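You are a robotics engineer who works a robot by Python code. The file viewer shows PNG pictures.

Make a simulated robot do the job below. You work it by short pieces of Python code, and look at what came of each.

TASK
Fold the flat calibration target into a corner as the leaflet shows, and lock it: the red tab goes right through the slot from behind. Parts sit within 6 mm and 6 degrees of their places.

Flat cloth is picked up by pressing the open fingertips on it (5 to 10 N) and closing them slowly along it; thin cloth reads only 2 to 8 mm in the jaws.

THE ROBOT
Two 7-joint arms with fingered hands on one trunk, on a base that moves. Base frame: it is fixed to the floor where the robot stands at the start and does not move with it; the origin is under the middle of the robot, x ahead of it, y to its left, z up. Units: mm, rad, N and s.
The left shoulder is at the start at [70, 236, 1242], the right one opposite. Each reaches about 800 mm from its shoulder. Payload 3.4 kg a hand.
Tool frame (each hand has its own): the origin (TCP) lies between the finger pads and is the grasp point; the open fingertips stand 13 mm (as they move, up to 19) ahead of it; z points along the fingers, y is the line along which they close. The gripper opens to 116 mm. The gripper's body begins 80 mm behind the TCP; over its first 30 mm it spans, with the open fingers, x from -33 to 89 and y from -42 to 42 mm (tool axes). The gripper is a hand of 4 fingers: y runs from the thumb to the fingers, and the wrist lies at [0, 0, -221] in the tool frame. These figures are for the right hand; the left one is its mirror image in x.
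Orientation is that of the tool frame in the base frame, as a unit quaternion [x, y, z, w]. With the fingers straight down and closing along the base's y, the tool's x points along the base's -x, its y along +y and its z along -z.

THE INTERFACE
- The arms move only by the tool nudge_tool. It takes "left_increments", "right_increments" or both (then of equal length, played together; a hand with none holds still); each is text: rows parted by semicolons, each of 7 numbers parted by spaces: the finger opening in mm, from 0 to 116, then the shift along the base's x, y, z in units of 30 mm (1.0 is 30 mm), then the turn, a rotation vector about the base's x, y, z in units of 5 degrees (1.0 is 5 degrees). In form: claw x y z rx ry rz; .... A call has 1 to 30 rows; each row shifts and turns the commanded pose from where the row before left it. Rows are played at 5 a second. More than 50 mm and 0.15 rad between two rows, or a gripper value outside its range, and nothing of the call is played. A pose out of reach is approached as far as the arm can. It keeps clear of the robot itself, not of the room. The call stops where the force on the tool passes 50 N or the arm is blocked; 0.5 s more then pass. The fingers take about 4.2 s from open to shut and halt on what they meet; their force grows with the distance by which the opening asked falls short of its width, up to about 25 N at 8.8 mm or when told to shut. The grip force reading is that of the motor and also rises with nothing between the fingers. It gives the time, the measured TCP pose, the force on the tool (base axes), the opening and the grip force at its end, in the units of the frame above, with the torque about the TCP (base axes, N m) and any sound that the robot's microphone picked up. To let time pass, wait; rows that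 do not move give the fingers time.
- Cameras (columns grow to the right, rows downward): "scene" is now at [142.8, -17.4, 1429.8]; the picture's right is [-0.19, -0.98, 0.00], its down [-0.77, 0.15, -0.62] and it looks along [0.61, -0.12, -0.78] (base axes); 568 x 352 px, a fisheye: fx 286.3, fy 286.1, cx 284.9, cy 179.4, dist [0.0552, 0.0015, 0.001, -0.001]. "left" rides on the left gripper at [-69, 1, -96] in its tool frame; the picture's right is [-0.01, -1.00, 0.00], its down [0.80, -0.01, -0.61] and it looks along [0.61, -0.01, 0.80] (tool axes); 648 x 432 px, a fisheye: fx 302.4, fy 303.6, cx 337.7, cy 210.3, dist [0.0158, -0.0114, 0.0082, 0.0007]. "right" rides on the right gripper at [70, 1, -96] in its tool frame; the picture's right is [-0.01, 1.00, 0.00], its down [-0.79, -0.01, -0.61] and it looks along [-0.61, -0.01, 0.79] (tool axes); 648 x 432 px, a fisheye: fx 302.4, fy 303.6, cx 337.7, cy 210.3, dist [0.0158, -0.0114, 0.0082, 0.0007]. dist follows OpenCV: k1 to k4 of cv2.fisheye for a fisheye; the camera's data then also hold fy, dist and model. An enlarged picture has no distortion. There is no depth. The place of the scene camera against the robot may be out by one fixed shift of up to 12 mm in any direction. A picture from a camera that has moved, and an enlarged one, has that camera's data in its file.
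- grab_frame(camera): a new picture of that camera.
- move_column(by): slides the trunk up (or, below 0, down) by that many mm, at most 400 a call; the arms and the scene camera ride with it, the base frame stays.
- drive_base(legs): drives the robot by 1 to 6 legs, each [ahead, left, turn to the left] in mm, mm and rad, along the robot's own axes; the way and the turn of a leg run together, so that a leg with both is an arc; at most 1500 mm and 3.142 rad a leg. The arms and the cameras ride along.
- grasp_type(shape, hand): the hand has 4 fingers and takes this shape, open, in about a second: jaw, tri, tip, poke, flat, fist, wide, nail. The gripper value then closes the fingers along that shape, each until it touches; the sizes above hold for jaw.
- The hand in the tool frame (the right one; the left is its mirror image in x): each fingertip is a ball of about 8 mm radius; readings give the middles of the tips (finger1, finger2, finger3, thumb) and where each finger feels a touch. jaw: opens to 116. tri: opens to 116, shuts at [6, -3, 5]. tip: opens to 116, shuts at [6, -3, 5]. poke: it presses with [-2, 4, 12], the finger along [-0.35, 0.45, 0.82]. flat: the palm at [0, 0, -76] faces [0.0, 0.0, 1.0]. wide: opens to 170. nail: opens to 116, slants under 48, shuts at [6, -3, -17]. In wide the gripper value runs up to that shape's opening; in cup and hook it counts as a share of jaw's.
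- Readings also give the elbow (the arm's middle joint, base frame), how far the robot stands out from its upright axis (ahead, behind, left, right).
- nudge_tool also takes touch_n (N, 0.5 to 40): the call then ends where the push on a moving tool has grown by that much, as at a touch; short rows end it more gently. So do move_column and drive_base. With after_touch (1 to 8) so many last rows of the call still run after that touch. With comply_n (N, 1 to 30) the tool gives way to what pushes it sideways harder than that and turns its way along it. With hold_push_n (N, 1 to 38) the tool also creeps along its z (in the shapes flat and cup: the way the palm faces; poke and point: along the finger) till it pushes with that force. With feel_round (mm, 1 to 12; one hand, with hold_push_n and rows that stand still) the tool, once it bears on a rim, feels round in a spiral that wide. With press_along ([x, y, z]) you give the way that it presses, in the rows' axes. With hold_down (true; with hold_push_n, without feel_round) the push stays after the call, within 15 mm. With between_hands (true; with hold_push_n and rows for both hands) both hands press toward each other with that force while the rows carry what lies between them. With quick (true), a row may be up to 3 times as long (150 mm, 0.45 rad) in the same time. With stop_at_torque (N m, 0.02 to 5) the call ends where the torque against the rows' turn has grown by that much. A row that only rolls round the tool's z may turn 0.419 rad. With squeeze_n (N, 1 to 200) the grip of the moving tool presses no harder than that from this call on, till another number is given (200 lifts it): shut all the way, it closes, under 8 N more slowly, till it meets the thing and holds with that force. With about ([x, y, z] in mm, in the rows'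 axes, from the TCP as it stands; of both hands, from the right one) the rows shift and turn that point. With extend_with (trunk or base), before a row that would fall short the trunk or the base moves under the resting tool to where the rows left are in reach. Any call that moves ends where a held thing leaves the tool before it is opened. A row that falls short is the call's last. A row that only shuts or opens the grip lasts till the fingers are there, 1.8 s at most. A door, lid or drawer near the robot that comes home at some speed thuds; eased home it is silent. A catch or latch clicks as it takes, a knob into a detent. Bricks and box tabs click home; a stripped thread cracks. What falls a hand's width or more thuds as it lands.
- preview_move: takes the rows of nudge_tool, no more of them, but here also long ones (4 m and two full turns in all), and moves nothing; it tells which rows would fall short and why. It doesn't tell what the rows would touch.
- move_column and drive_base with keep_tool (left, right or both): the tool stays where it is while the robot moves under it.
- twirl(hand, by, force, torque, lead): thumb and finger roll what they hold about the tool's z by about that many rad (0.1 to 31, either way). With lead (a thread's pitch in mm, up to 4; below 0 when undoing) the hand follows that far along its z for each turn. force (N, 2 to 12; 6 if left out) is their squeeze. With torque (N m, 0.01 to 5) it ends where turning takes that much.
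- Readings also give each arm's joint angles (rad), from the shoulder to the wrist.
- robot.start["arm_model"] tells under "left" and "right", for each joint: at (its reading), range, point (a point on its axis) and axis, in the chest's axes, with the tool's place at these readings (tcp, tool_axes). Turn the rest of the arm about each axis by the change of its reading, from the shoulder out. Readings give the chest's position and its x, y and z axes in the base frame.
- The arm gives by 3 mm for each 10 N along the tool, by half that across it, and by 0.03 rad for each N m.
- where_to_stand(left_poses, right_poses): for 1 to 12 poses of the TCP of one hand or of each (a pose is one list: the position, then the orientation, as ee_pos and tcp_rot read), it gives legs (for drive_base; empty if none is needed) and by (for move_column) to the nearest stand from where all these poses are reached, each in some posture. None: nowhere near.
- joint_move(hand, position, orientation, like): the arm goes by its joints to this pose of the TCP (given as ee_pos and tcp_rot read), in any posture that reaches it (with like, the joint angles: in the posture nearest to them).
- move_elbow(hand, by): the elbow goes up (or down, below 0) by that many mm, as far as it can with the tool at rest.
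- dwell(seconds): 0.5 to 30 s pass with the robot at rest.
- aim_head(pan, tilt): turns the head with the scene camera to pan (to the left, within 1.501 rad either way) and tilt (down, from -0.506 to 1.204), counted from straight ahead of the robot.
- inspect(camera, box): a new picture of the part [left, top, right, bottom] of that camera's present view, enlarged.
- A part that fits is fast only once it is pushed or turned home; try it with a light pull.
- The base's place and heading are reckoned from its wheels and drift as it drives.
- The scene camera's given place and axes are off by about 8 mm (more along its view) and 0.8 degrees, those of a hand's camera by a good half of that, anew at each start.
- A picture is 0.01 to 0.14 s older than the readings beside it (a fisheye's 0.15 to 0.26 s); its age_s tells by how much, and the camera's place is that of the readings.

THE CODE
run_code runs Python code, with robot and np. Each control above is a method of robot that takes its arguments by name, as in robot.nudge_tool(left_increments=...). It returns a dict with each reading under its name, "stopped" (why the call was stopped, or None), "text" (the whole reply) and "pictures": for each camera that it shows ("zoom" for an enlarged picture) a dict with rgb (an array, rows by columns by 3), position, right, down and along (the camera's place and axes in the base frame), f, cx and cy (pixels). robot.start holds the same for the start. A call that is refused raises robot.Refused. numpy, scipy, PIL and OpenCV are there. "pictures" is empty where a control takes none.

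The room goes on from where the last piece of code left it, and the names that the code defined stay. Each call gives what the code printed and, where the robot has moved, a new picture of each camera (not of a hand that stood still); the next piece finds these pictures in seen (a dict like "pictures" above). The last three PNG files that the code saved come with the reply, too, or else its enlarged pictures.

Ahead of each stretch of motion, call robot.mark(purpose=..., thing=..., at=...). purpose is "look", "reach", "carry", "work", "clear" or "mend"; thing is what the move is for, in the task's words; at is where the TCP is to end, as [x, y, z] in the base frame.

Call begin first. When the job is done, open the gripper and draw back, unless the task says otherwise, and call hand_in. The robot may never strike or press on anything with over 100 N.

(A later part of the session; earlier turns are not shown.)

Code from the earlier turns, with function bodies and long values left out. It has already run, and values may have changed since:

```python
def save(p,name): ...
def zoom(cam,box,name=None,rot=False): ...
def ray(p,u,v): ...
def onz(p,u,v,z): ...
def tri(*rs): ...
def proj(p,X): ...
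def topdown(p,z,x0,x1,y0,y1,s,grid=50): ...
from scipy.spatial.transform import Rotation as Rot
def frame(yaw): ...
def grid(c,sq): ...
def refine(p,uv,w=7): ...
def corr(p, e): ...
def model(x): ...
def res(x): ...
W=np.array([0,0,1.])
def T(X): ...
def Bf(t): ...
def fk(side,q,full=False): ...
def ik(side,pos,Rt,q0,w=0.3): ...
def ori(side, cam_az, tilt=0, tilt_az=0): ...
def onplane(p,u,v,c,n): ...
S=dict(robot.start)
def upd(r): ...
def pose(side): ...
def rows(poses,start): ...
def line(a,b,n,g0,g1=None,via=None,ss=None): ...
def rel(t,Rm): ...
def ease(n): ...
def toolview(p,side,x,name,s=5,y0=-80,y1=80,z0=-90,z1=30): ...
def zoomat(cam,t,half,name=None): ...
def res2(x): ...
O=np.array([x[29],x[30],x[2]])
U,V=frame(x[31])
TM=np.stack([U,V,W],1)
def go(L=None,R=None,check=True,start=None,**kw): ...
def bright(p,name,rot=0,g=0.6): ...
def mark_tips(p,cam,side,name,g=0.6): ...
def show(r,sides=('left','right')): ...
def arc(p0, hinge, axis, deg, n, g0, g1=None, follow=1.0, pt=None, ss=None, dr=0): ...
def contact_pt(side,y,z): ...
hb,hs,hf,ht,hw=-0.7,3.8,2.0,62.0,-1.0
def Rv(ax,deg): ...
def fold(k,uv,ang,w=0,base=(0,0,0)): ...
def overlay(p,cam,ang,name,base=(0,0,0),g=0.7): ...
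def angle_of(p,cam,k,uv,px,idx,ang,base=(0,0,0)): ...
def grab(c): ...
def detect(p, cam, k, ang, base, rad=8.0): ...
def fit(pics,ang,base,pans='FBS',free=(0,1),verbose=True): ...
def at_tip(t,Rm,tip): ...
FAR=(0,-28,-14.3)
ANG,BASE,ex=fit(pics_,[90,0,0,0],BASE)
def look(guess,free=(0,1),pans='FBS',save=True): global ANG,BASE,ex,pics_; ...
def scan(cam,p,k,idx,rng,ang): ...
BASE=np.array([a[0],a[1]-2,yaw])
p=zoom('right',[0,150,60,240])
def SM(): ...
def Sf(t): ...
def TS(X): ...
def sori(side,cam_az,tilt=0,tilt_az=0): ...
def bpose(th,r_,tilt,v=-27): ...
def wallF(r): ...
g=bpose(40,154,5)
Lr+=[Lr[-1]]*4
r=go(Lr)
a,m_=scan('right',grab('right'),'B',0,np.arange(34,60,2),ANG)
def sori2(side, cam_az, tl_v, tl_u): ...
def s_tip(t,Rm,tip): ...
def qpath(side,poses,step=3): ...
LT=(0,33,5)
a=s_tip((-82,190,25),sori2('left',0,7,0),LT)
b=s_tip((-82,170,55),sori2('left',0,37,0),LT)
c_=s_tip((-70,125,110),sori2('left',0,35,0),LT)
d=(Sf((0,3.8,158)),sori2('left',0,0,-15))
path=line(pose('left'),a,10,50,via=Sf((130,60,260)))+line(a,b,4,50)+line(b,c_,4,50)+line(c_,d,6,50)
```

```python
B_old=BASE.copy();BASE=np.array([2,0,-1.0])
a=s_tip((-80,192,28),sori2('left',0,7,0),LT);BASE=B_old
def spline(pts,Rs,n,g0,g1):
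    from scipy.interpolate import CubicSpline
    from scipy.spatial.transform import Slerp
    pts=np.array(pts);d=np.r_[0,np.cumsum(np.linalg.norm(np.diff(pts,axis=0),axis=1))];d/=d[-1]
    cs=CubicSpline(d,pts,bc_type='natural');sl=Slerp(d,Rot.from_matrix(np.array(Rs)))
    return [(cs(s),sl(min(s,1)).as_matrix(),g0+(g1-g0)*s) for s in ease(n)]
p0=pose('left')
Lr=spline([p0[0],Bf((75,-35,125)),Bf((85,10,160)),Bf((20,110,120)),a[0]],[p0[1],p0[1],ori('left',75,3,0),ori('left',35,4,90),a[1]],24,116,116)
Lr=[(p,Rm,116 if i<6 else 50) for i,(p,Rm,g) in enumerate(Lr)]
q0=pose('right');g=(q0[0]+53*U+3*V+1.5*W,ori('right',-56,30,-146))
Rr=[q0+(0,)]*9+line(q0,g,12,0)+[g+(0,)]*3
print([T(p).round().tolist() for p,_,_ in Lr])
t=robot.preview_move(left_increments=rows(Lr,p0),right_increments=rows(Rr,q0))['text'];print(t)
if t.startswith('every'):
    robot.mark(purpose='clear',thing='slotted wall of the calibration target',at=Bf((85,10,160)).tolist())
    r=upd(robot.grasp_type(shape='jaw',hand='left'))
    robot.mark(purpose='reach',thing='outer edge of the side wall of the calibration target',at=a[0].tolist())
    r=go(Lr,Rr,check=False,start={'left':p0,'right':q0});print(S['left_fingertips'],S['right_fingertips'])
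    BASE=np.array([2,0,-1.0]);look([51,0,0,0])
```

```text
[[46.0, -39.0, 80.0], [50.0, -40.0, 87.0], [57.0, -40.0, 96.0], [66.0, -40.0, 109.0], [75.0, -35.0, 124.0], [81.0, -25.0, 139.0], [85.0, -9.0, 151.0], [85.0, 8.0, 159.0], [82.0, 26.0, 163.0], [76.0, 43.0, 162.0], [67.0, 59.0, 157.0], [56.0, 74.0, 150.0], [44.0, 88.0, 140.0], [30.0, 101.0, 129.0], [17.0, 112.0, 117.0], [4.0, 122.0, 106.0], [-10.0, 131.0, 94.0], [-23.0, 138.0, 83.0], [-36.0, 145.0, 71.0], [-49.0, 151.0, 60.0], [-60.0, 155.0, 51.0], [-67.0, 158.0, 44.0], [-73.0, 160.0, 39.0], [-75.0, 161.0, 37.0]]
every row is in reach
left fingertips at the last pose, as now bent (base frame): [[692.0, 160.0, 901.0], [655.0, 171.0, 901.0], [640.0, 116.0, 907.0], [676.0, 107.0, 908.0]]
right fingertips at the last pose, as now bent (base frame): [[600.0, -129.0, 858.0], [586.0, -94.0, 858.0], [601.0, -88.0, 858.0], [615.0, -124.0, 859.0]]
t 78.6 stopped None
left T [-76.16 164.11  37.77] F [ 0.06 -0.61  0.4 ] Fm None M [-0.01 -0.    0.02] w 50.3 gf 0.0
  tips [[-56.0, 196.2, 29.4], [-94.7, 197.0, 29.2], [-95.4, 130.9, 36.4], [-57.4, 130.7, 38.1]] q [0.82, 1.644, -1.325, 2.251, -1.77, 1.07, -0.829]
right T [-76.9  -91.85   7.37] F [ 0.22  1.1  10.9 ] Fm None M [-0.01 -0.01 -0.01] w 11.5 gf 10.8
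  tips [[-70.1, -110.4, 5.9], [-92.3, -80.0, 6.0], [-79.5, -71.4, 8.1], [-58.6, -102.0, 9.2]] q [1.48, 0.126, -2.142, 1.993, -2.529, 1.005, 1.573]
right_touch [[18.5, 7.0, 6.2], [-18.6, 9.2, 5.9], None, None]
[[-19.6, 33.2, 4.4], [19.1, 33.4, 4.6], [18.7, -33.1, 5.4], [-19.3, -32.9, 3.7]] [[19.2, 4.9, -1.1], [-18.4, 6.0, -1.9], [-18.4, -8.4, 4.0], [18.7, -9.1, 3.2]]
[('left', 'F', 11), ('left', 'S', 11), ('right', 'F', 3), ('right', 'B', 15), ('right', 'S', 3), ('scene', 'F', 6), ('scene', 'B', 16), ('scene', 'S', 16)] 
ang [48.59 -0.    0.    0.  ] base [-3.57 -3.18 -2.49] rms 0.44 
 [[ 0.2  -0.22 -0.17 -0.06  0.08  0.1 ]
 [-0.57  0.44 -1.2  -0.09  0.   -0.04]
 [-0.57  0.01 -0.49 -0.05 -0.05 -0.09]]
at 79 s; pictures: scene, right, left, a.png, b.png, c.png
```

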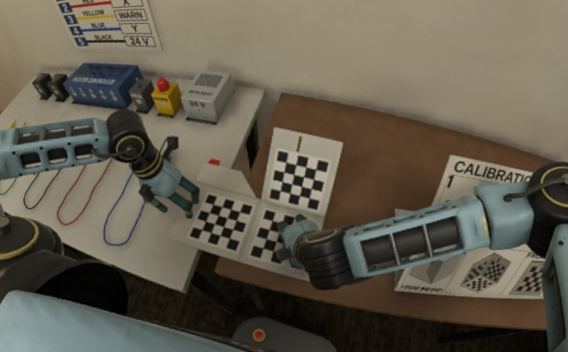

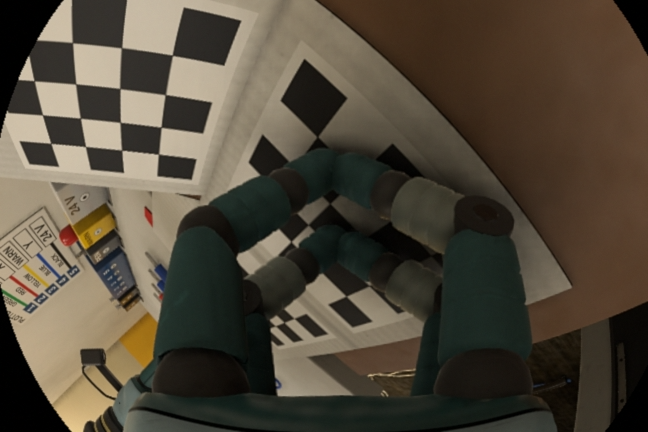

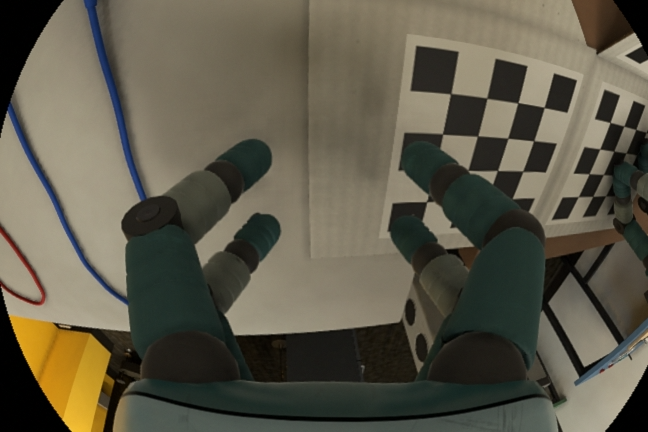

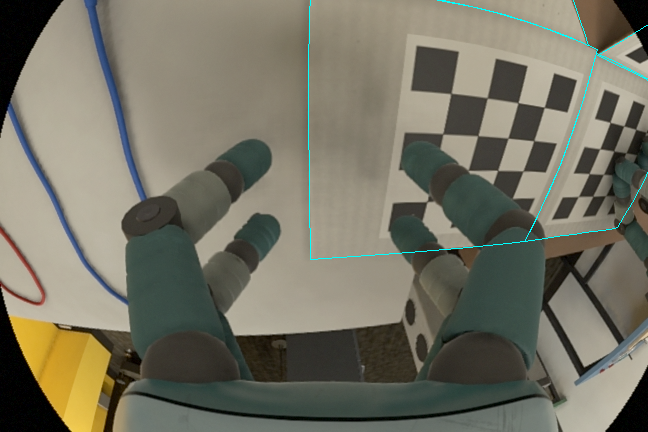

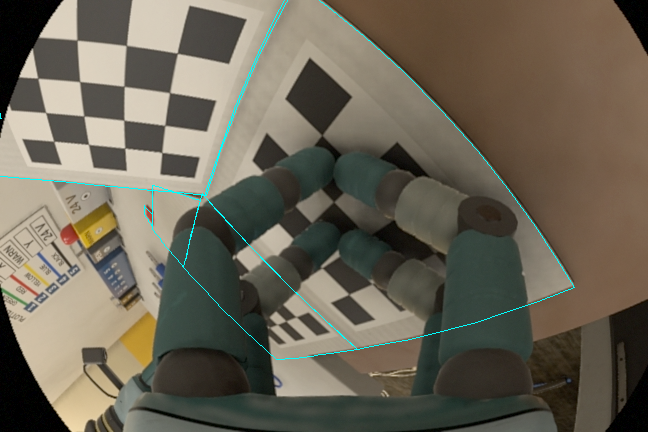

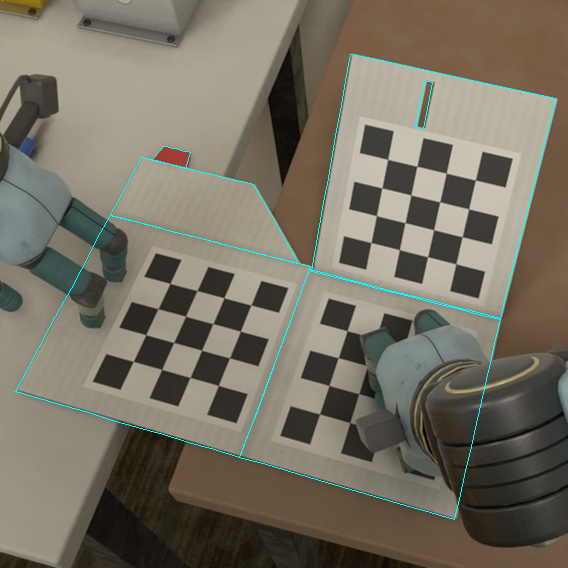

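```python
def show(r,sides=('left','right')):
    print('t',S['t'],'stopped',r['stopped']);M=SM()
    for s in sides:
        p,Rm=pose(s);print(s,'S',TS(p),'F',np.array(S[s+'_force'])@M,'Fm',np.array(r[s+'_mean force'])@M if s+'_mean force' in r else None,'M',np.array(S[s+'_torque'])@M,'w',S[s+'_grip_width'],'gf',S[s+'_grip_force'])
        print('  tips',[TS(p+Rm@np.array(f)).round(1).tolist() for f in S[s+'_fingertips']],'q',S[s+'_joint angles'])
    for k in r:
        if k not in robot.start and 'joints allow' not in k and 'mean force' not in k and not k.startswith('stopped'): print(k,r[k])
r=upd(robot.nudge_tool(right_increments='; '.join(['0 0 0 0 0 0 0']*2),hold_push_n=11,press_along=[0,0,-1],hold_down=True))
LT=(0,33.3,4.5);LO=sori2('left',0,9,0)
a=s_tip((-78,186,11),LO,LT);b=s_tip((-78,186,-1),LO,LT)
robot.mark(purpose='reach',thing='outer edge of the side wall of the calibration target',at=s_tip((-78,181,4),LO,LT)[0].tolist())
r=go(line(pose('left'),a,5,50)+line(a,b,9,50,ss=np.arange(1,10)/9),touch_n=2.0)
p=zoom('left',[200,100,380,280]);bright(p,'a.png')
```

```text
t 85.1 stopped stopped in row 10 (left hand): the force on the tool changed by as much as was asked; the commanded pose now lies on the row's line, as far along as the tool got
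left S [-77.13 152.97  16.87] F [-0.08  0.92  0.9 ] Fm None M [ 0.03 -0.   -0.03] w 50.3 gf 0.0
  tips [[-57.5, 185.1, 7.4], [-96.2, 185.3, 7.1], [-95.9, 119.4, 16.7], [-57.9, 119.9, 18.3]] q [0.785, 1.59, -1.351, 2.203, -1.785, 1.009, -0.86]
right S [-68.66 -92.16   7.57] F [-0.49 -1.1  13.8 ] Fm None M [-0.02  0.1   0.05] w 7.9 gf 2.9
  tips [[-60.8, -110.2, 6.4], [-83.8, -80.1, 6.0], [-73.3, -71.4, 8.3], [-48.4, -101.0, 9.7]] q [1.478, 0.126, -2.142, 1.991, -2.531, 1.005, 1.571]
left_touch [None, [19.0, 35.8, 13.1], None, None]
right_still pressing with 11
right_touch [[19.1, 6.7, 5.5], [-19.3, 7.0, 4.8], None, None]
at 85 s; pictures: scene, left, a.png
```

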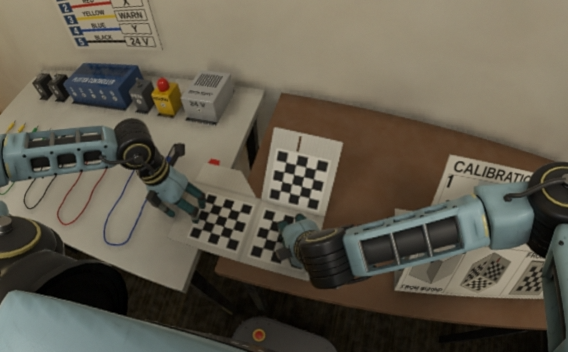

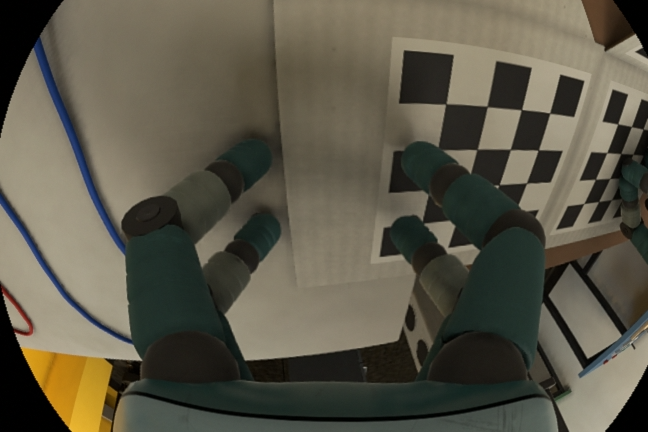

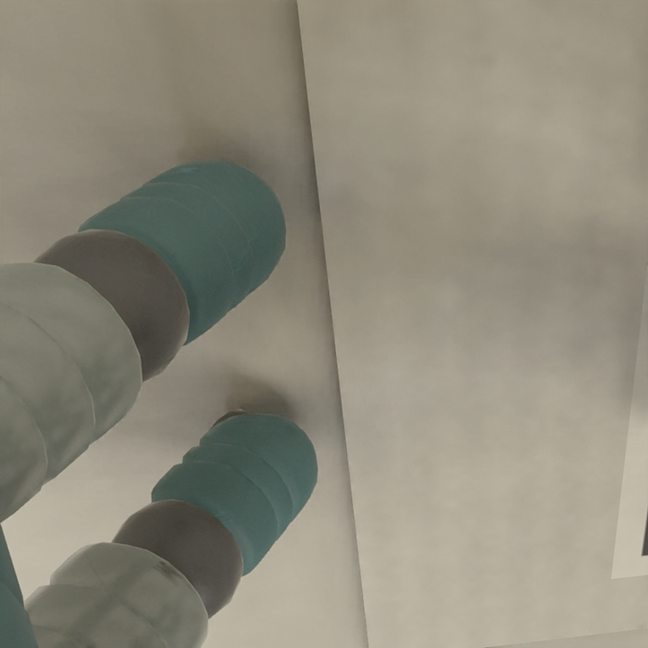

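```python
p0=pose('left');LO=sori2('left',0,24,0)
Lr=[]
for s_ in ease(5):
    Lr.append(s_tip((-77,185.2-4*s_,7.4+1.0*np.sin(np.pi*s_*0.8)),sori2('left',0,9+15*s_,0),LT)+(50,))
robot.mark(purpose='work',thing='get the nails under the side wall',at=s_tip((-77,172,7),LO,LT)[0].tolist())
r=go(Lr)
p0=pose('left');v0=TS(contact_pt('left',33.3,4.5))[1];print(v0)
b=(p0[0]-(v0-171.8)*SM()[:,1],p0[1])
Lr=[p0+(50,)]*2+line(p0,b,8,50,ss=np.arange(1,9)/8)
r=go(Lr,hold_push_n=3,press_along=[0,0,-1])
p=zoom('left',[200,100,380,280]);bright(p,'a.png')
look(ANG,save=False)
```

```text
t 87.4 stopped None
left S [-77.72 154.14  24.77] F [-0.48 -0.47 -0.1 ] Fm None M [0.02 0.02 0.01] w 50.3 gf 0.0
  tips [[-58.3, 182.8, 7.3], [-97.0, 182.6, 6.9], [-96.2, 121.6, 33.3], [-58.2, 122.7, 34.8]] q [0.773, 1.682, -1.377, 2.1, -1.356, 0.829, -1.272]
right S [-69.17 -92.22   6.87] F [ 0.8   0.46 12.  ] Fm None M [-0.07  0.07  0.  ] w 10.1 gf 6.4
  tips [[-61.4, -110.2, 5.7], [-84.3, -80.1, 5.2], [-73.7, -71.4, 7.5], [-49.0, -101.2, 9.0]] q [1.475, 0.126, -2.142, 1.99, -2.532, 1.007, 1.571]
right_still pressing with 11
right_touch [[19.0, 5.6, 4.8], [-19.3, 8.0, 3.8], None, None]
182.7235314414998
t 90.2 stopped None
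left S [-77.06 144.8   24.57] F [-0.07  4.18  5.  ] Fm None M [ 0.3   0.05 -0.02] w 51.0 gf 0.1
  tips [[-58.3, 174.7, 6.3], [-96.7, 174.9, 7.0], [-95.6, 112.2, 32.7], [-57.6, 113.3, 34.3]] q [0.768, 1.662, -1.368, 2.119, -1.403, 0.831, -1.213]
right S [-69.31 -91.11   6.67] F [-0.05 -1.17 10.3 ] Fm None M [-0.04  0.07  0.03] w 9.4 gf 3.1
  tips [[-60.6, -107.9, 7.8], [-84.7, -79.2, 6.1], [-74.2, -71.2, 7.5], [-50.9, -100.8, 8.1]] q [1.473, 0.129, -2.142, 1.99, -2.534, 1.004, 1.567]
left_touch [[-18.2, 36.2, 11.5], [19.2, 35.8, 12.1], None, None]
right_still pressing with 11
right_touch [[18.6, 2.7, 2.4], [-18.8, 5.2, 4.0], None, None]
[('left', 'F', 10), ('left', 'B', 4), ('left', 'S', 11), ('right', 'F', 3), ('right', 'B', 15), ('right', 'S', 3), ('scene', 'F', 6), ('scene', 'B', 16), ('scene', 'S', 16)] 
ang [48.6  -0.05  0.    0.  ] base [-3.01 -3.52 -2.48] rms 0.47 
 [[-0.24 -0.78 -0.55  0.04  0.15  0.02]
 [ 0.96  0.04 -0.16 -0.11  0.1   0.02]
 [-0.38  0.05 -0.25 -0.03 -0.03 -0.09]]
at 91 s; pictures: scene, left, a.png
```

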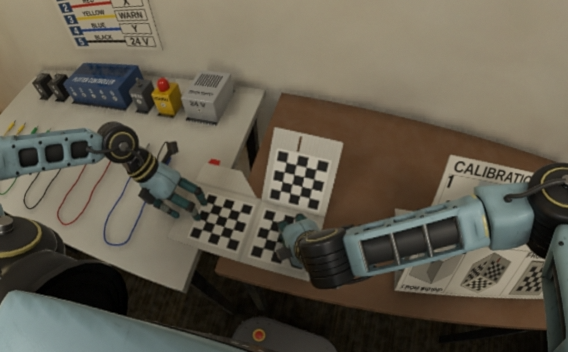

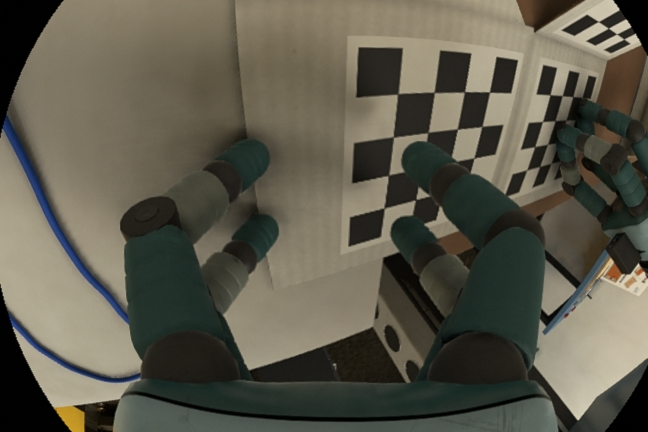

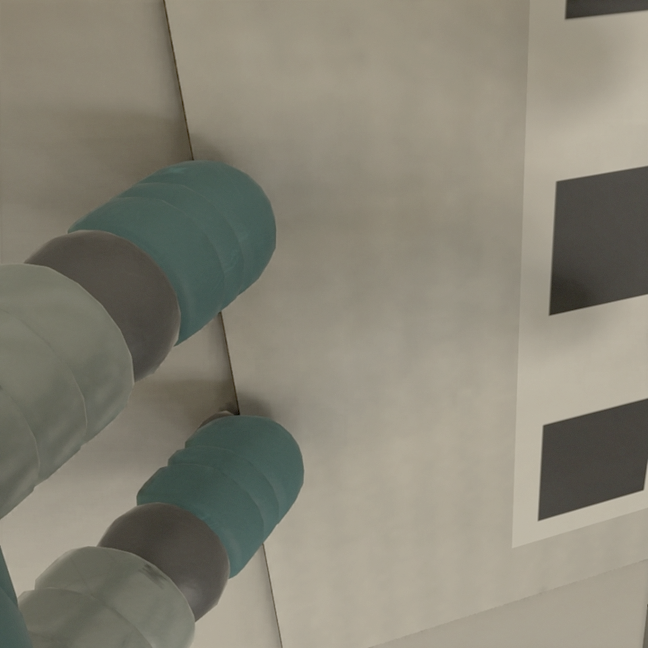

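```python
robot.mark(purpose='work',thing='fold up the side wall of the calibration target',at=Sf((0,4,158)).tolist())
def sideF(r,y=35.5,z=11.5,off=0):
    c_=TS(contact_pt('left',y,z))-np.array([0,hs,hw]);r_=np.hypot(c_[1],c_[2]);a=np.arctan2(c_[2],c_[1])+np.arcsin(off/r_);F=np.array(r.get('left_mean force',r['left_force']))@SM()
    print('angle',np.degrees(a),'radius',r_,'radial',F[1]*np.cos(a)+F[2]*np.sin(a),'tang',-F[1]*np.sin(a)+F[2]*np.cos(a))
p0=pose('left');HS=Sf((-77,hs,hw));Us,Vs=SM()[:,0],SM()[:,1]
Lr=[p0+(50,)]+arc(p0,HS,Us,24,16,50,follow=0.8,pt=contact_pt('left',35.5,11.5));Lr+=[Lr[-1]]*3
a=np.radians(11)
r=go(Lr,hold_push_n=6,press_along=(-(Vs*np.cos(a)+W*np.sin(a))).tolist());sideF(r)
p=zoom('left',[200,100,380,280]);bright(p,'a.png')
a,m_=scan('scene',zoom('scene',[165,125,345,280]),'S',1,np.arange(0,30,2),ANG);print(a,m_)
look([ANG[0],a,0,0],save=False)
```

```text
t 96.5 stopped None
left S [-76.95 105.68  78.37] F [ 0.57 -0.13 -0.4 ] Fm [ 0.18  0.02 -0.07] M [0.01 0.03 0.04] w 50.2 gf 0.0
  tips [[-57.8, 138.1, 71.2], [-96.1, 138.4, 71.6], [-95.6, 72.2, 75.8], [-57.6, 72.6, 77.5]] q [0.862, 1.503, -1.201, 2.37, -1.799, 1.302, -0.614]
right S [-69.64 -90.6    7.07] F [ 0.33 -1.05 10.7 ] Fm [ 0.53  0.16 11.44] M [-0.03 -0.02  0.04] w 7.9 gf 11.2
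  tips [[-60.2, -107.9, 6.8], [-85.0, -78.6, 6.4], [-73.6, -69.6, 6.7], [-50.4, -99.9, 7.7]] q [1.47, 0.127, -2.136, 1.99, -2.532, 1.011, 1.562]
right_still pressing with 11
right_touch [[18.9, 3.4, 3.4], [-19.5, 5.5, 3.6], None, None]
angle 25.466145000904675 radius 150.94480128526857 radial -0.015365846911201202 tang -0.0702151688439572
3.0 14
[('left', 'F', 10), ('left', 'B', 3), ('left', 'S', 14), ('right', 'F', 3), ('right', 'B', 15), ('right', 'S', 3), ('scene', 'F', 5), ('scene', 'B', 16), ('scene', 'S', 14)] 
ang [48.29 -0.04  0.    0.  ] base [-2.99 -4.12 -2.45] rms 0.44 
 [[ 0.49 -0.59 -0.33 -0.07  0.12  0.06]
 [ 0.35  0.37  0.3  -0.06  0.1   0.05]
 [-0.29 -0.03 -0.18 -0.   -0.09 -0.09]]
at 98 s; pictures: scene, left, a.png
```

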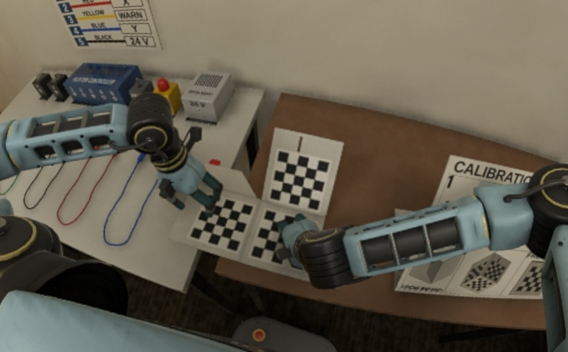

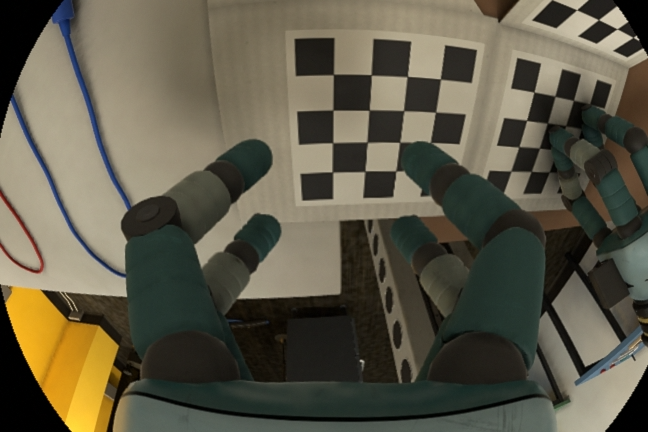

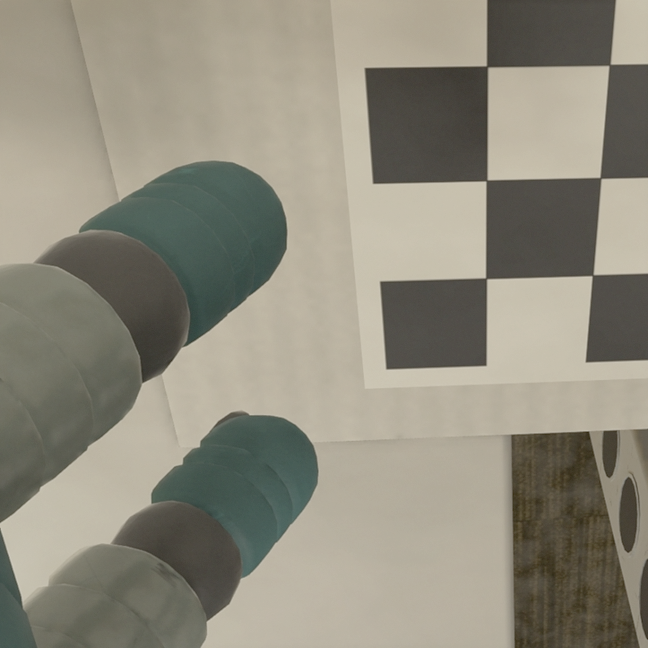

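```python
NT=(0,28,-14.2);LO=sori2('left',0,6,0)
robot.mark(purpose='mend',thing='get the nails under the side wall',at=s_tip((-77,172,7),LO,NT)[0].tolist())
r=upd(robot.grasp_type(shape='nail',hand='left'))
a=s_tip((-77,183,13),LO,NT);b=s_tip((-77,183,3),LO,NT)
r=go(line(pose('left'),a,12,47.5,via=s_tip((-77,183,60),LO,NT)[0]));print(S['left_fingertips'])
r=go(line(pose('left'),b,8,47.5,ss=np.arange(1,9)/8),touch_n=2.0)
p0=pose('left');v0=TS(contact_pt('left',28,-14.2))[1];print(v0)
b=(p0[0]-(v0-169.5)*SM()[:,1],p0[1])
Lr=[p0+(47.5,)]+line(p0,b,10,47.5,ss=np.arange(1,11)/10);Lr+=[Lr[-1]]*2
r=go(Lr,hold_push_n=3,press_along=[0,0,-1])
p=zoom('left',[180,110,380,310]);bright(p,'a.png')
look(ANG,save=False)
```

```text
t 102.5 stopped None
left S [-76.32 154.35   1.37] F [-0.04 -0.54  0.  ] Fm None M [0.03 0.02 0.01] w 47.1 gf 0.1
  tips [[-57.1, 183.7, 12.7], [-94.8, 183.8, 12.3], [-95.2, 127.8, 18.3], [-57.0, 128.1, 18.0]] q [0.716, 1.534, -1.311, 2.187, -1.883, 1.038, -0.785]
right S [-69.5  -91.67   6.97] F [ 0.93  0.71 13.7 ] Fm None M [0.01 0.04 0.05] w 9.3 gf 8.0
  tips [[-61.8, -109.0, 5.5], [-85.1, -79.8, 6.5], [-73.4, -70.7, 7.5], [-49.4, -100.3, 8.9]] q [1.468, 0.131, -2.136, 1.99, -2.536, 1.012, 1.562]
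right_still pressing with 11
right_touch [[17.8, 6.5, 5.0], [-19.0, 7.4, 4.5], None, None]
[[-19.3, 27.9, -14.4], [18.4, 28.2, -13.9], [19.0, -28.1, -14.0], [-19.2, -27.9, -13.8]]
t 104.8 stopped stopped in row 8 (left hand): the force on the tool changed by as much as was asked; the commanded pose now lies on the row's line, as far along as the tool got
left S [-77.2  152.82  -2.73] F [-0.16 -0.16  0.3 ] Fm None M [ 0.02 -0.    0.02] w 47.4 gf 0.1
  tips [[-58.2, 182.9, 8.5], [-95.7, 183.0, 7.3], [-96.1, 126.3, 14.2], [-57.9, 126.6, 13.9]] q [0.707, 1.524, -1.314, 2.178, -1.897, 1.03, -0.78]
right S [-69.5  -91.67   6.97] F [ 2.15 -0.16 12.6 ] Fm None M [-0.05  0.04 -0.04] w 9.5 gf 3.1
  tips [[-61.8, -109.0, 5.6], [-85.1, -79.8, 6.5], [-71.9, -70.8, 7.7], [-49.4, -100.3, 8.9]] q [1.466, 0.129, -2.135, 1.99, -2.536, 1.016, 1.562]
left_touch [[-19.9, 27.9, -4.3], [17.0, 27.5, -3.7], None, None]
right_still pressing with 11
right_touch [[17.9, 6.1, 4.7], [-18.6, 8.0, 3.8], None, None]
182.1587757846426
t 108.2 stopped None
left S [-77.56 143.37  -3.53] F [-0.32  8.29  4.8 ] Fm [-0.21  7.32  4.31] M [0.13 0.02 0.  ] w 47.4 gf 0.0
  tips [[-58.5, 173.4, 7.9], [-96.6, 173.5, 7.2], [-96.5, 116.8, 13.3], [-58.3, 117.1, 13.0]] q [0.707, 1.494, -1.309, 2.19, -1.923, 1.058, -0.737]
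right S [-68.45 -91.03   6.17] F [ 1.28 -3.06  9.8 ] Fm [ 1.73 -2.39 11.77] M [-0.09  0.03  0.03] w 9.5 gf 2.9
  tips [[-60.0, -108.1, 5.7], [-83.1, -79.1, 6.5], [-73.9, -71.9, 6.5], [-50.9, -101.2, 7.2]] q [1.466, 0.133, -2.135, 1.99, -2.536, 1.014, 1.56]
left_touch [[-17.6, 27.4, -4.8], [19.0, 28.4, -4.8], None, None]
right_still pressing with 11
right_touch [[19.3, 3.0, 2.7], [-19.2, 4.4, 2.0], None, None]
[('left', 'F', 6), ('left', 'S', 8), ('right', 'F', 3), ('right', 'B', 15), ('right', 'S', 3), ('scene', 'F', 5), ('scene', 'B', 16), ('scene', 'S', 14)] 
ang [48.06 -0.17  0.    0.  ] base [-3.61 -5.72 -2.44] rms 0.47 
 [[ 0.52 -0.05 -0.72  0.02  0.04  0.12]
 [-0.06  0.5  -0.46 -0.02  0.1  -0.05]
 [-0.57  0.04  0.02 -0.02 -0.13 -0.13]]
at 109 s; pictures: scene, left, a.png
```

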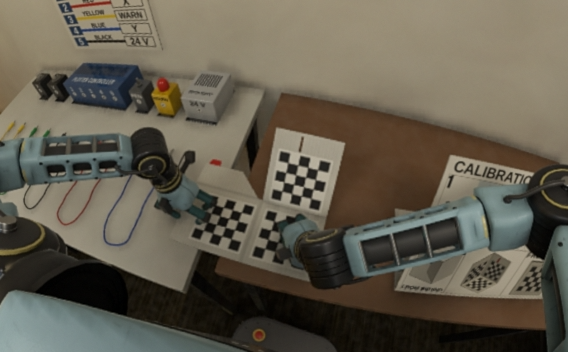

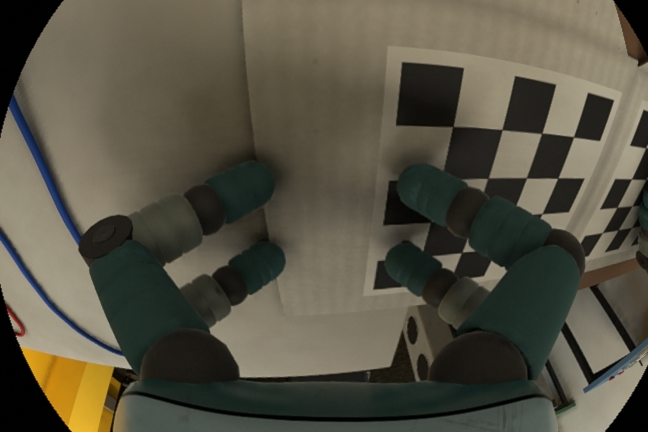

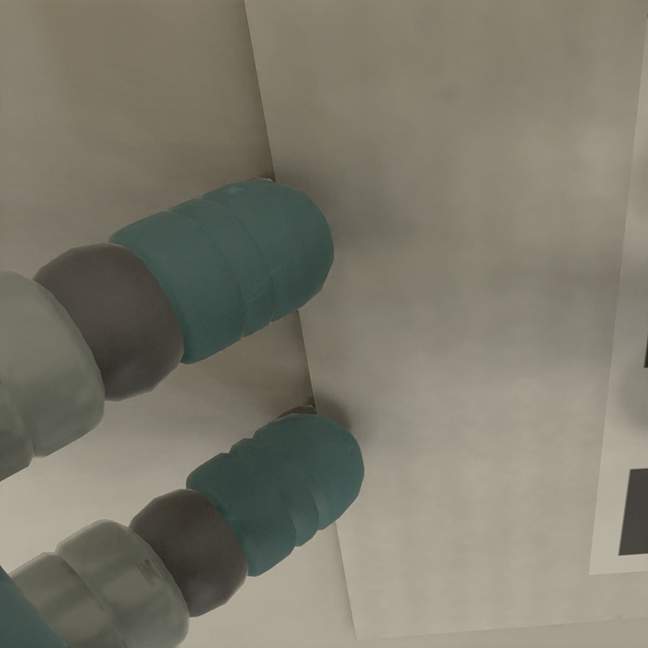

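```python
robot.mark(purpose='work',thing='fold up the side wall of the calibration target',at=Sf((0,4,158)).tolist())
p0=pose('left');HS=Sf((-77,hs,hw));Us,Vs=SM()[:,0],SM()[:,1]
Lr=arc(p0,HS,Us,21,13,47.5,dr=-1.5)
a=np.radians(9)
r=go(Lr,hold_push_n=7,press_along=(-(Vs*np.cos(a)+W*np.sin(a))).tolist());sideF(r,27,-5)
p=zoom('left',[180,110,380,310]);bright(p,'a.png')
a,m_=scan('left',grab('left'),'S',1,np.arange(0,30,1),ANG);print(a,m_)
look([ANG[0],a,0,0],save=False)
```

```text
t 112.9 stopped None
left S [-77.4  133.44  46.37] F [-0.98  2.1   1.  ] Fm None M [ 0.02 -0.   -0.02] w 46.6 gf 0.1
  tips [[-58.4, 157.1, 66.6], [-96.5, 157.5, 66.9], [-96.4, 102.7, 52.6], [-58.2, 102.9, 52.5]] q [0.815, 1.278, -1.271, 2.321, -2.129, 1.639, -0.436]
right S [-68.94 -90.45   7.37] F [ 0.86 -1.72 13.5 ] Fm None M [-0.08  0.07 -0.03] w 11.3 gf 6.6
  tips [[-61.5, -108.6, 6.8], [-84.4, -78.4, 6.8], [-73.0, -69.3, 8.1], [-49.9, -99.5, 9.3]] q [1.464, 0.133, -2.133, 1.991, -2.536, 1.016, 1.557]
left_touch [[-18.0, 26.5, -5.1], [18.8, 27.7, -4.7], None, None]
right_still pressing with 11
right_touch [[18.4, 7.5, 5.1], [-18.1, 7.8, 3.9], None, None]
angle 20.97149971439784 radius 165.37958977005982 radial 2.320885759507008 tang 0.18136038809206745
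23.5 8
[('left', 'F', 3), ('left', 'S', 9), ('right', 'F', 3), ('right', 'B', 14), ('scene', 'F', 5), ('scene', 'B', 16), ('scene', 'S', 10)] 
ang [47.39 20.55  0.    0.  ] base [-3.32 -8.51 -2.55] rms 0.51 
 [[ 0.09 -0.71  0.6   0.03  0.04 -0.05]
 [ 0.71 -0.56  0.28  0.03  0.01  0.14]
 [-0.27 -0.22 -0.38  0.01 -0.09 -0.08]]
at 115 s; pictures: scene, left, a.png
```

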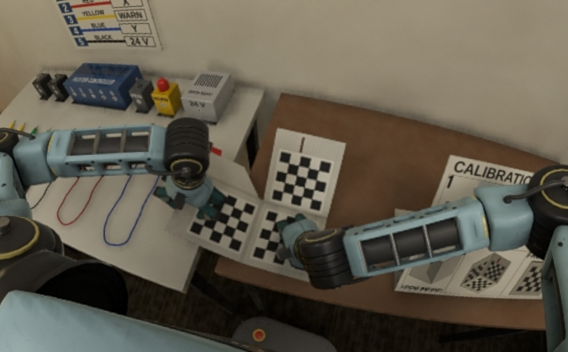

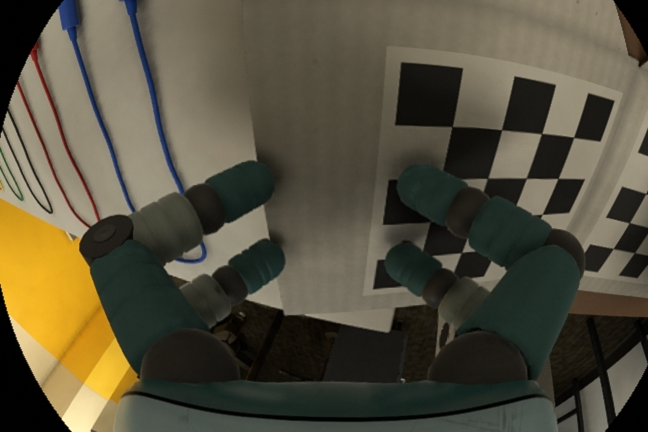

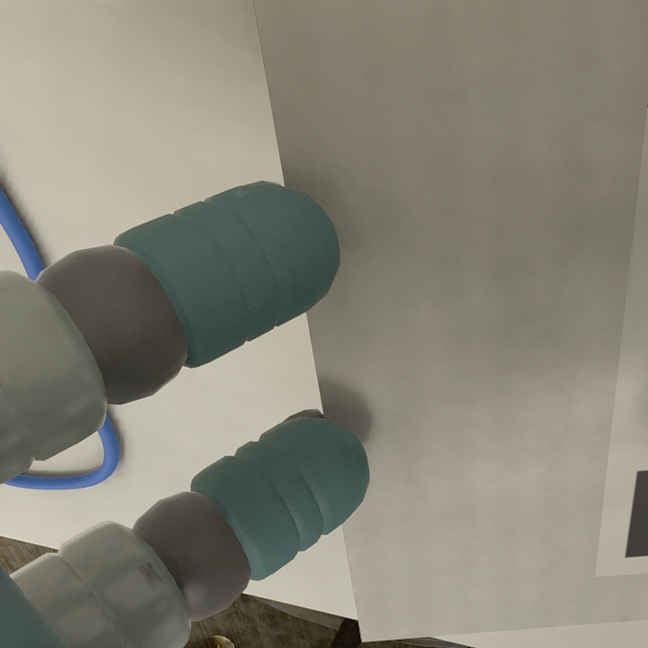

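```python
r=upd(robot.grasp_type(shape='jaw',hand='left'));show(r,('left',))
a,m_=scan('left',grab('left'),'S',1,np.arange(0,20,1),ANG);print(a,m_)
look([ANG[0],a,0,0])
```

```text
t 117.7 stopped None
left S [-77.66 136.09  45.67] F [-0.6  -0.09  0.8 ] Fm None M [-0.02  0.02  0.03] w 113.9 gf 0.1
  tips [[-58.4, 197.0, 56.7], [-97.5, 196.8, 56.8], [-96.3, 77.2, 25.2], [-58.6, 73.9, 23.4]] q [0.815, 1.276, -1.271, 2.321, -2.131, 1.641, -0.435]
right_still pressing with 11
right_touch [[19.0, 5.5, 4.0], [-18.8, 6.7, 3.3], None, None]
5.0 10
[('left', 'F', 3), ('left', 'S', 11), ('right', 'F', 3), ('right', 'B', 14), ('right', 'S', 3), ('scene', 'F', 5), ('scene', 'B', 16), ('scene', 'S', 11)] 
ang [47.38  3.07  0.    0.  ] base [-3.82 -8.51 -2.52] rms 0.49 
 [[ 0.44 -0.65  0.73 -0.04  0.05  0.03]
 [-0.46  0.46 -0.72  0.09  0.08  0.07]
 [-0.26 -0.07 -0.18 -0.01 -0.09 -0.05]]
at 119 s; pictures: scene, left, a.png, b.png, c.png
```

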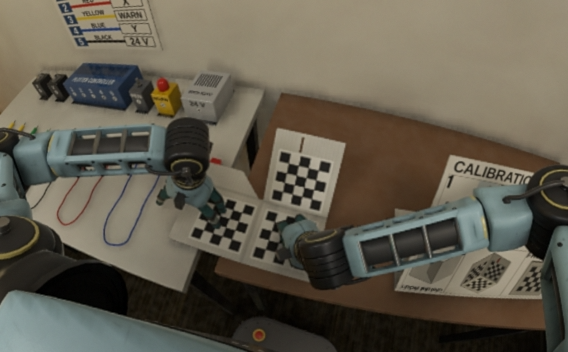

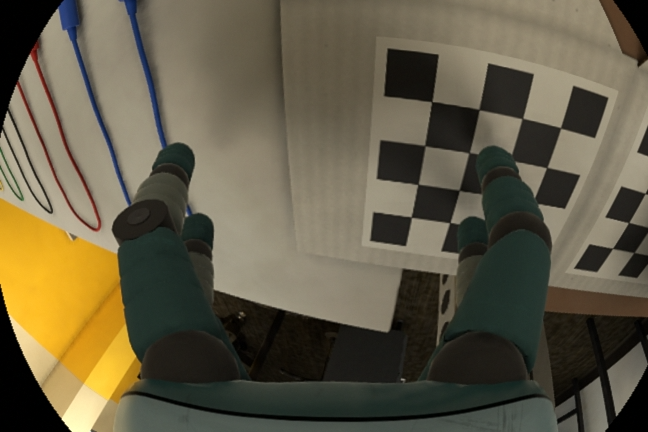

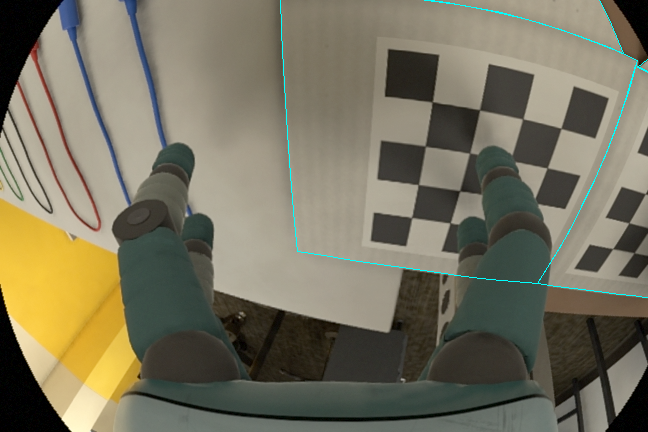

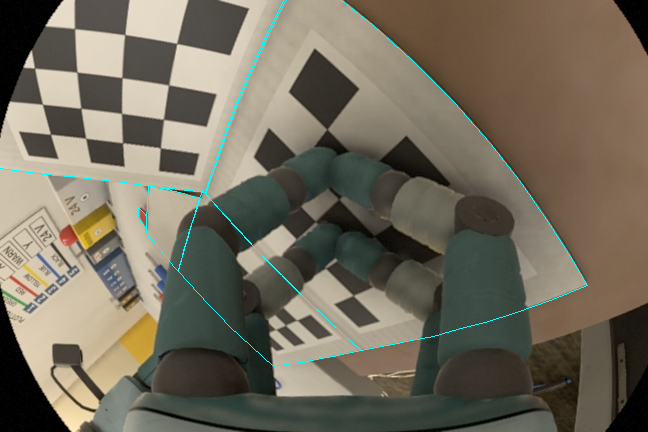

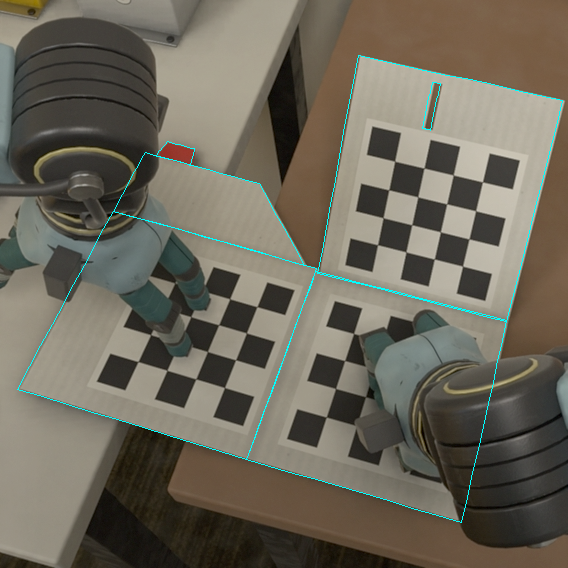

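```python
LO=sori2('left',0,14,0)
a=s_tip((-77,187,8),LO,LT);b=s_tip((-77,180.5,7.2),LO,LT)
p0=pose('left')
Lr=line(p0,a,16,50,via=Sf((-77,165,50)))+line(a,b,5,50);Lr+=[Lr[-1]]*2
r=go(Lr)
p=zoom('left',[180,100,380,300]);bright(p,'a.png')
look(ANG,save=False)
```

```text
t 126.3 stopped None
left S [-78.22 149.23  19.27] F [-0.42 -0.66  0.1 ] Fm [-0.05  0.18  0.38] M [ 0.    0.   -0.02] w 49.5 gf 0.1
  tips [[-58.6, 180.2, 6.4], [-96.9, 179.5, 7.0], [-96.9, 116.1, 22.1], [-59.8, 116.2, 22.4]] q [0.712, 1.613, -1.281, 2.194, -1.686, 0.937, -0.942]
right S [-68.97 -86.99   7.27] F [ 1.62  0.52 12.8 ] Fm [ 0.29  0.3  11.97] M [-0.02  0.05 -0.02] w 8.3 gf 7.9
  tips [[-60.4, -104.5, 6.4], [-84.6, -74.4, 7.1], [-73.4, -66.4, 8.3], [-48.4, -95.7, 9.2]] q [1.461, 0.136, -2.129, 1.991, -2.538, 1.018, 1.555]
right_still pressing with 11
right_touch [[18.2, 5.8, 5.3], [-18.8, 7.6, 3.7], None, None]
[('left', 'F', 11), ('left', 'S', 8), ('right', 'F', 3), ('right', 'B', 14), ('right', 'S', 3), ('scene', 'F', 5), ('scene', 'B', 16), ('scene', 'S', 16)] 
ang [47.43  2.89  0.    0.  ] base [-4.1  -9.01 -2.46] rms 0.46 
 [[ 0.94 -0.1  -0.28  0.01  0.08  0.03]
 [-0.25  0.26  0.39 -0.01  0.04  0.08]
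 [-0.32 -0.07 -0.39 -0.02 -0.06 -0.12]]
at 127 s; pictures: scene, left, a.png
```

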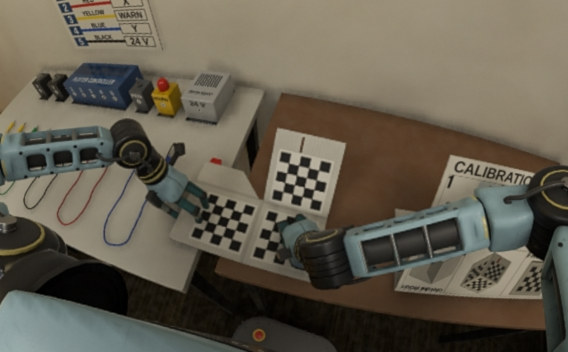

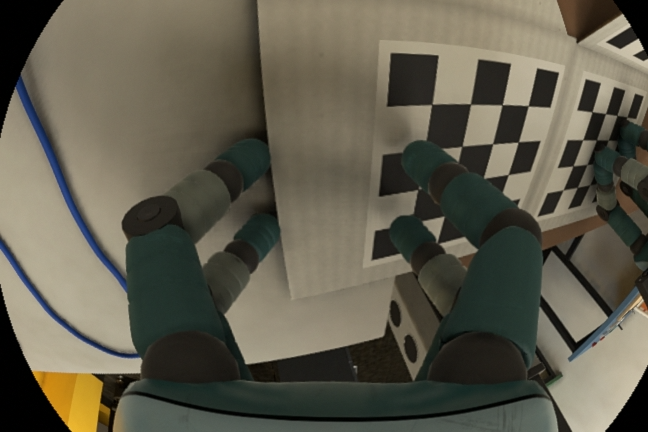

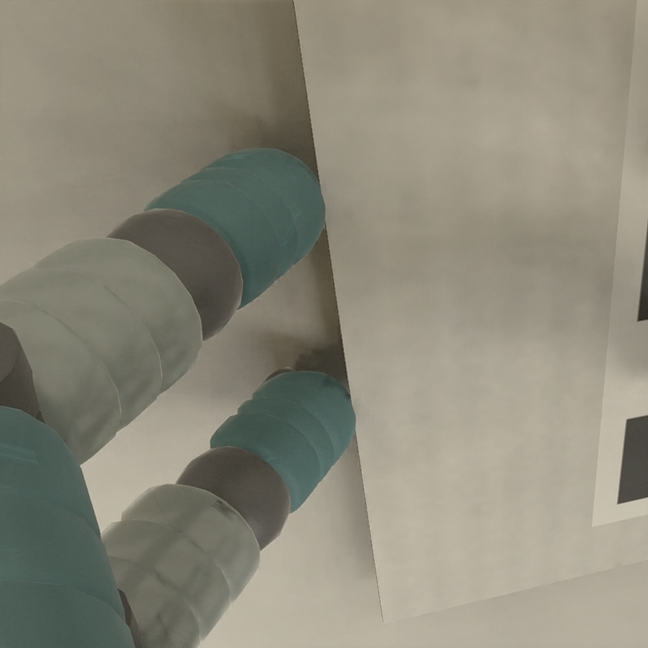

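```python
p0=pose('left');HS=Sf((-77,hs,hw));Us,Vs=SM()[:,0],SM()[:,1]
p1=(p0[0]-2.2*Vs,p0[1])
Lr=line(p0,p1,2,50)+[p1+(50,)]+arc(p1,HS,Us,19,12,50,follow=-1.25,pt=contact_pt('left',25.3,6.7)-2.2*Vs,dr=-2.5)
r=go(Lr);sideF(r,33.3,4.5)
p=zoom('left',[180,100,380,300]);bright(p,'a.png')
a,m_=scan('scene',zoom('scene',[165,125,345,280]),'S',1,np.arange(0,30,2),ANG);print(a,m_)
look([ANG[0],a,0,0],save=False)
```

```text
t 133.1 stopped None
left S [-75.53 140.99  80.97] F [ 0.1   0.35 -0.1 ] Fm None M [ 0.03  0.02 -0.02] w 50.7 gf 0.0
  tips [[-56.8, 164.9, 56.9], [-94.8, 166.1, 56.4], [-94.2, 111.9, 97.0], [-57.0, 111.8, 98.4]] q [0.777, 1.773, -1.318, 2.091, -0.929, 0.883, -1.585]
right S [-68.48 -86.1    7.17] F [ 1.43  0.77 12.1 ] Fm None M [-0.03  0.02 -0.01] w 10.3 gf 14.0
  tips [[-60.0, -104.1, 6.3], [-84.1, -73.5, 7.0], [-72.9, -65.5, 8.2], [-47.9, -94.9, 9.1]] q [1.457, 0.138, -2.128, 1.99, -2.538, 1.018, 1.552]
right_still pressing with 11
right_touch [[19.0, 6.2, 5.2], [-18.7, 7.3, 3.3], None, None]
angle 19.845961483805254 radius 170.9061213734949 radial 0.29188839950088935 tang -0.21166499288901247
23.0 16
[('left', 'F', 10), ('left', 'S', 16), ('right', 'F', 3), ('right', 'B', 14), ('scene', 'F', 5), ('scene', 'B', 16), ('scene', 'S', 16)] 
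ang [47.33 23.    0.    0.  ] base [-4.49 -9.69 -2.47] rms 0.49 
 [[ 0.75 -0.2  -0.36  0.07  0.09  0.01]
 [-0.48  0.82 -0.37 -0.01 -0.04  0.07]
 [-0.17 -0.08 -0.39 -0.04 -0.06 -0.11]]
at 135 s; pictures: scene, left, a.png
```

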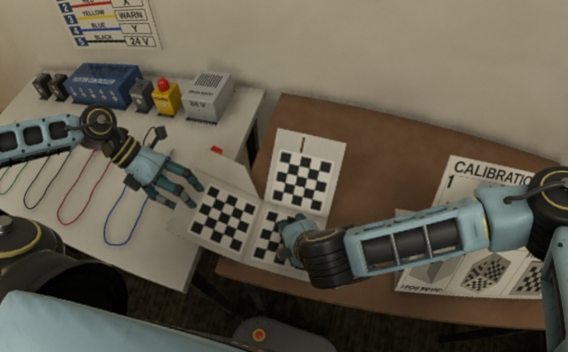

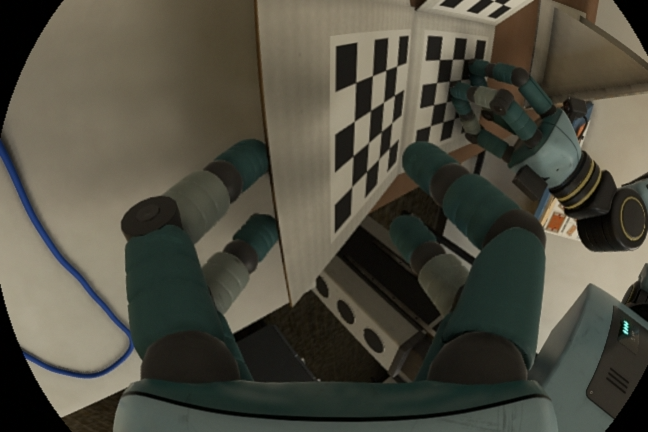

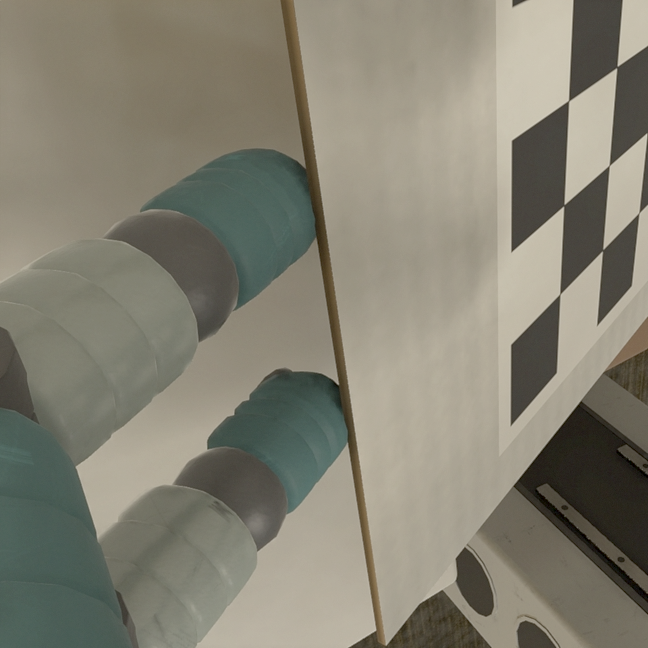

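```python
def spose(sg,r_,u,g,tv,tu):
    ph=np.radians(sg)-np.arcsin(9.5/r_)
    return s_tip((u,hs+r_*np.cos(ph),hw+r_*np.sin(ph)),sori2('left',0,tv,tu),(0,8.2+g/2,4.7))+(g,)
Lr=[]
for s_ in ease(24):
    sg=23+s_*(87.2-23)
    Lr.append(spose(sg,np.interp(sg,[23,30,50,70],[171,165,154,149]),np.interp(sg,[23,30,87.2],[-76,-73,3]),np.interp(sg,[50,87.2],[50,14]),np.interp(sg,[23,40,87.2],[38,35,0.7]),np.interp(sg,[55,87.2],[0,-17])))
Lr+=[Lr[-1][:2]+(0,)]*3
print(TS(Lr[-1][0]));qpath('left',Lr,6)
robot.mark(purpose='work',thing='fold up the side wall of the calibration target',at=Lr[-1][0].tolist())
r=go(Lr,squeeze_n=18)
look([ANG[0],89,0,0])
```

```text
[  1.57   5.41 151.73]
5 [ 0.81  1.74 -1.22  2.16 -1.04  0.94 -1.36] 0.0 elbow [-306.  371.  408.]
11 [ 0.91  1.51 -1.07  2.23 -1.39  1.17 -0.84] 0.0 elbow [-258.  362.  372.]
17 [ 1.02  1.23 -1.09  2.33 -1.81  1.43 -0.45] 0.0 elbow [-198.  333.  339.]
23 [ 1.1   0.99 -1.18  2.32 -2.05  1.65 -0.26] 0.0 elbow [-150.  291.  320.]
26 [ 1.1   0.99 -1.18  2.32 -2.05  1.65 -0.26] 0.0 elbow [-150.  291.  320.]
t 142.7 stopped None
left S [  0.57   4.36 151.67] F [-1.68 -0.01 -1.  ] Fm [-0.5   0.23 -0.12] M [ 0.05  0.07 -0.05] w 0.1 gf 17.5
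  tips [[20.0, 9.2, 153.6], [-16.5, 10.4, 143.1], [-16.3, -1.6, 142.5], [18.9, -2.3, 154.3]] q [1.08, 0.997, -1.162, 2.339, -2.058, 1.658, -0.257]
right S [-67.61 -85.34   6.87] F [ 1.31  0.83 11.2 ] Fm [ 1.63  0.63 11.36] M [-0.03  0.03 -0.04] w 10.0 gf 8.3
  tips [[-58.6, -102.2, 7.5], [-82.7, -72.5, 5.8], [-72.0, -64.7, 7.9], [-47.1, -94.1, 8.8]] q [1.456, 0.136, -2.126, 1.99, -2.539, 1.021, 1.552]
left_touch [[-17.6, -0.2, 4.1], [18.7, 1.3, 3.3], [17.6, -1.1, 4.5], [-18.9, -2.1, 3.5]]
right_still pressing with 11
right_touch [[18.2, 4.4, 5.0], [-19.0, 5.4, 3.7], None, None]
[('left', 'B', 16), ('right', 'F', 2), ('right', 'B', 14), ('right', 'S', 2), ('scene', 'F', 5), ('scene', 'B', 16), ('scene', 'S', 16)] 
ang [47.32 89.43  0.    0.  ] base [ -1.89 -11.71  -3.65] rms 0.47 
 [[ 0.72  0.16 -0.34 -0.01  0.14  0.06]
 [-1.15  0.58 -0.33  0.13  0.03  0.04]
 [-0.22 -0.02 -0.46 -0.04 -0.04 -0.16]]
at 143 s; pictures: scene, left, a.png, b.png, c.png
```

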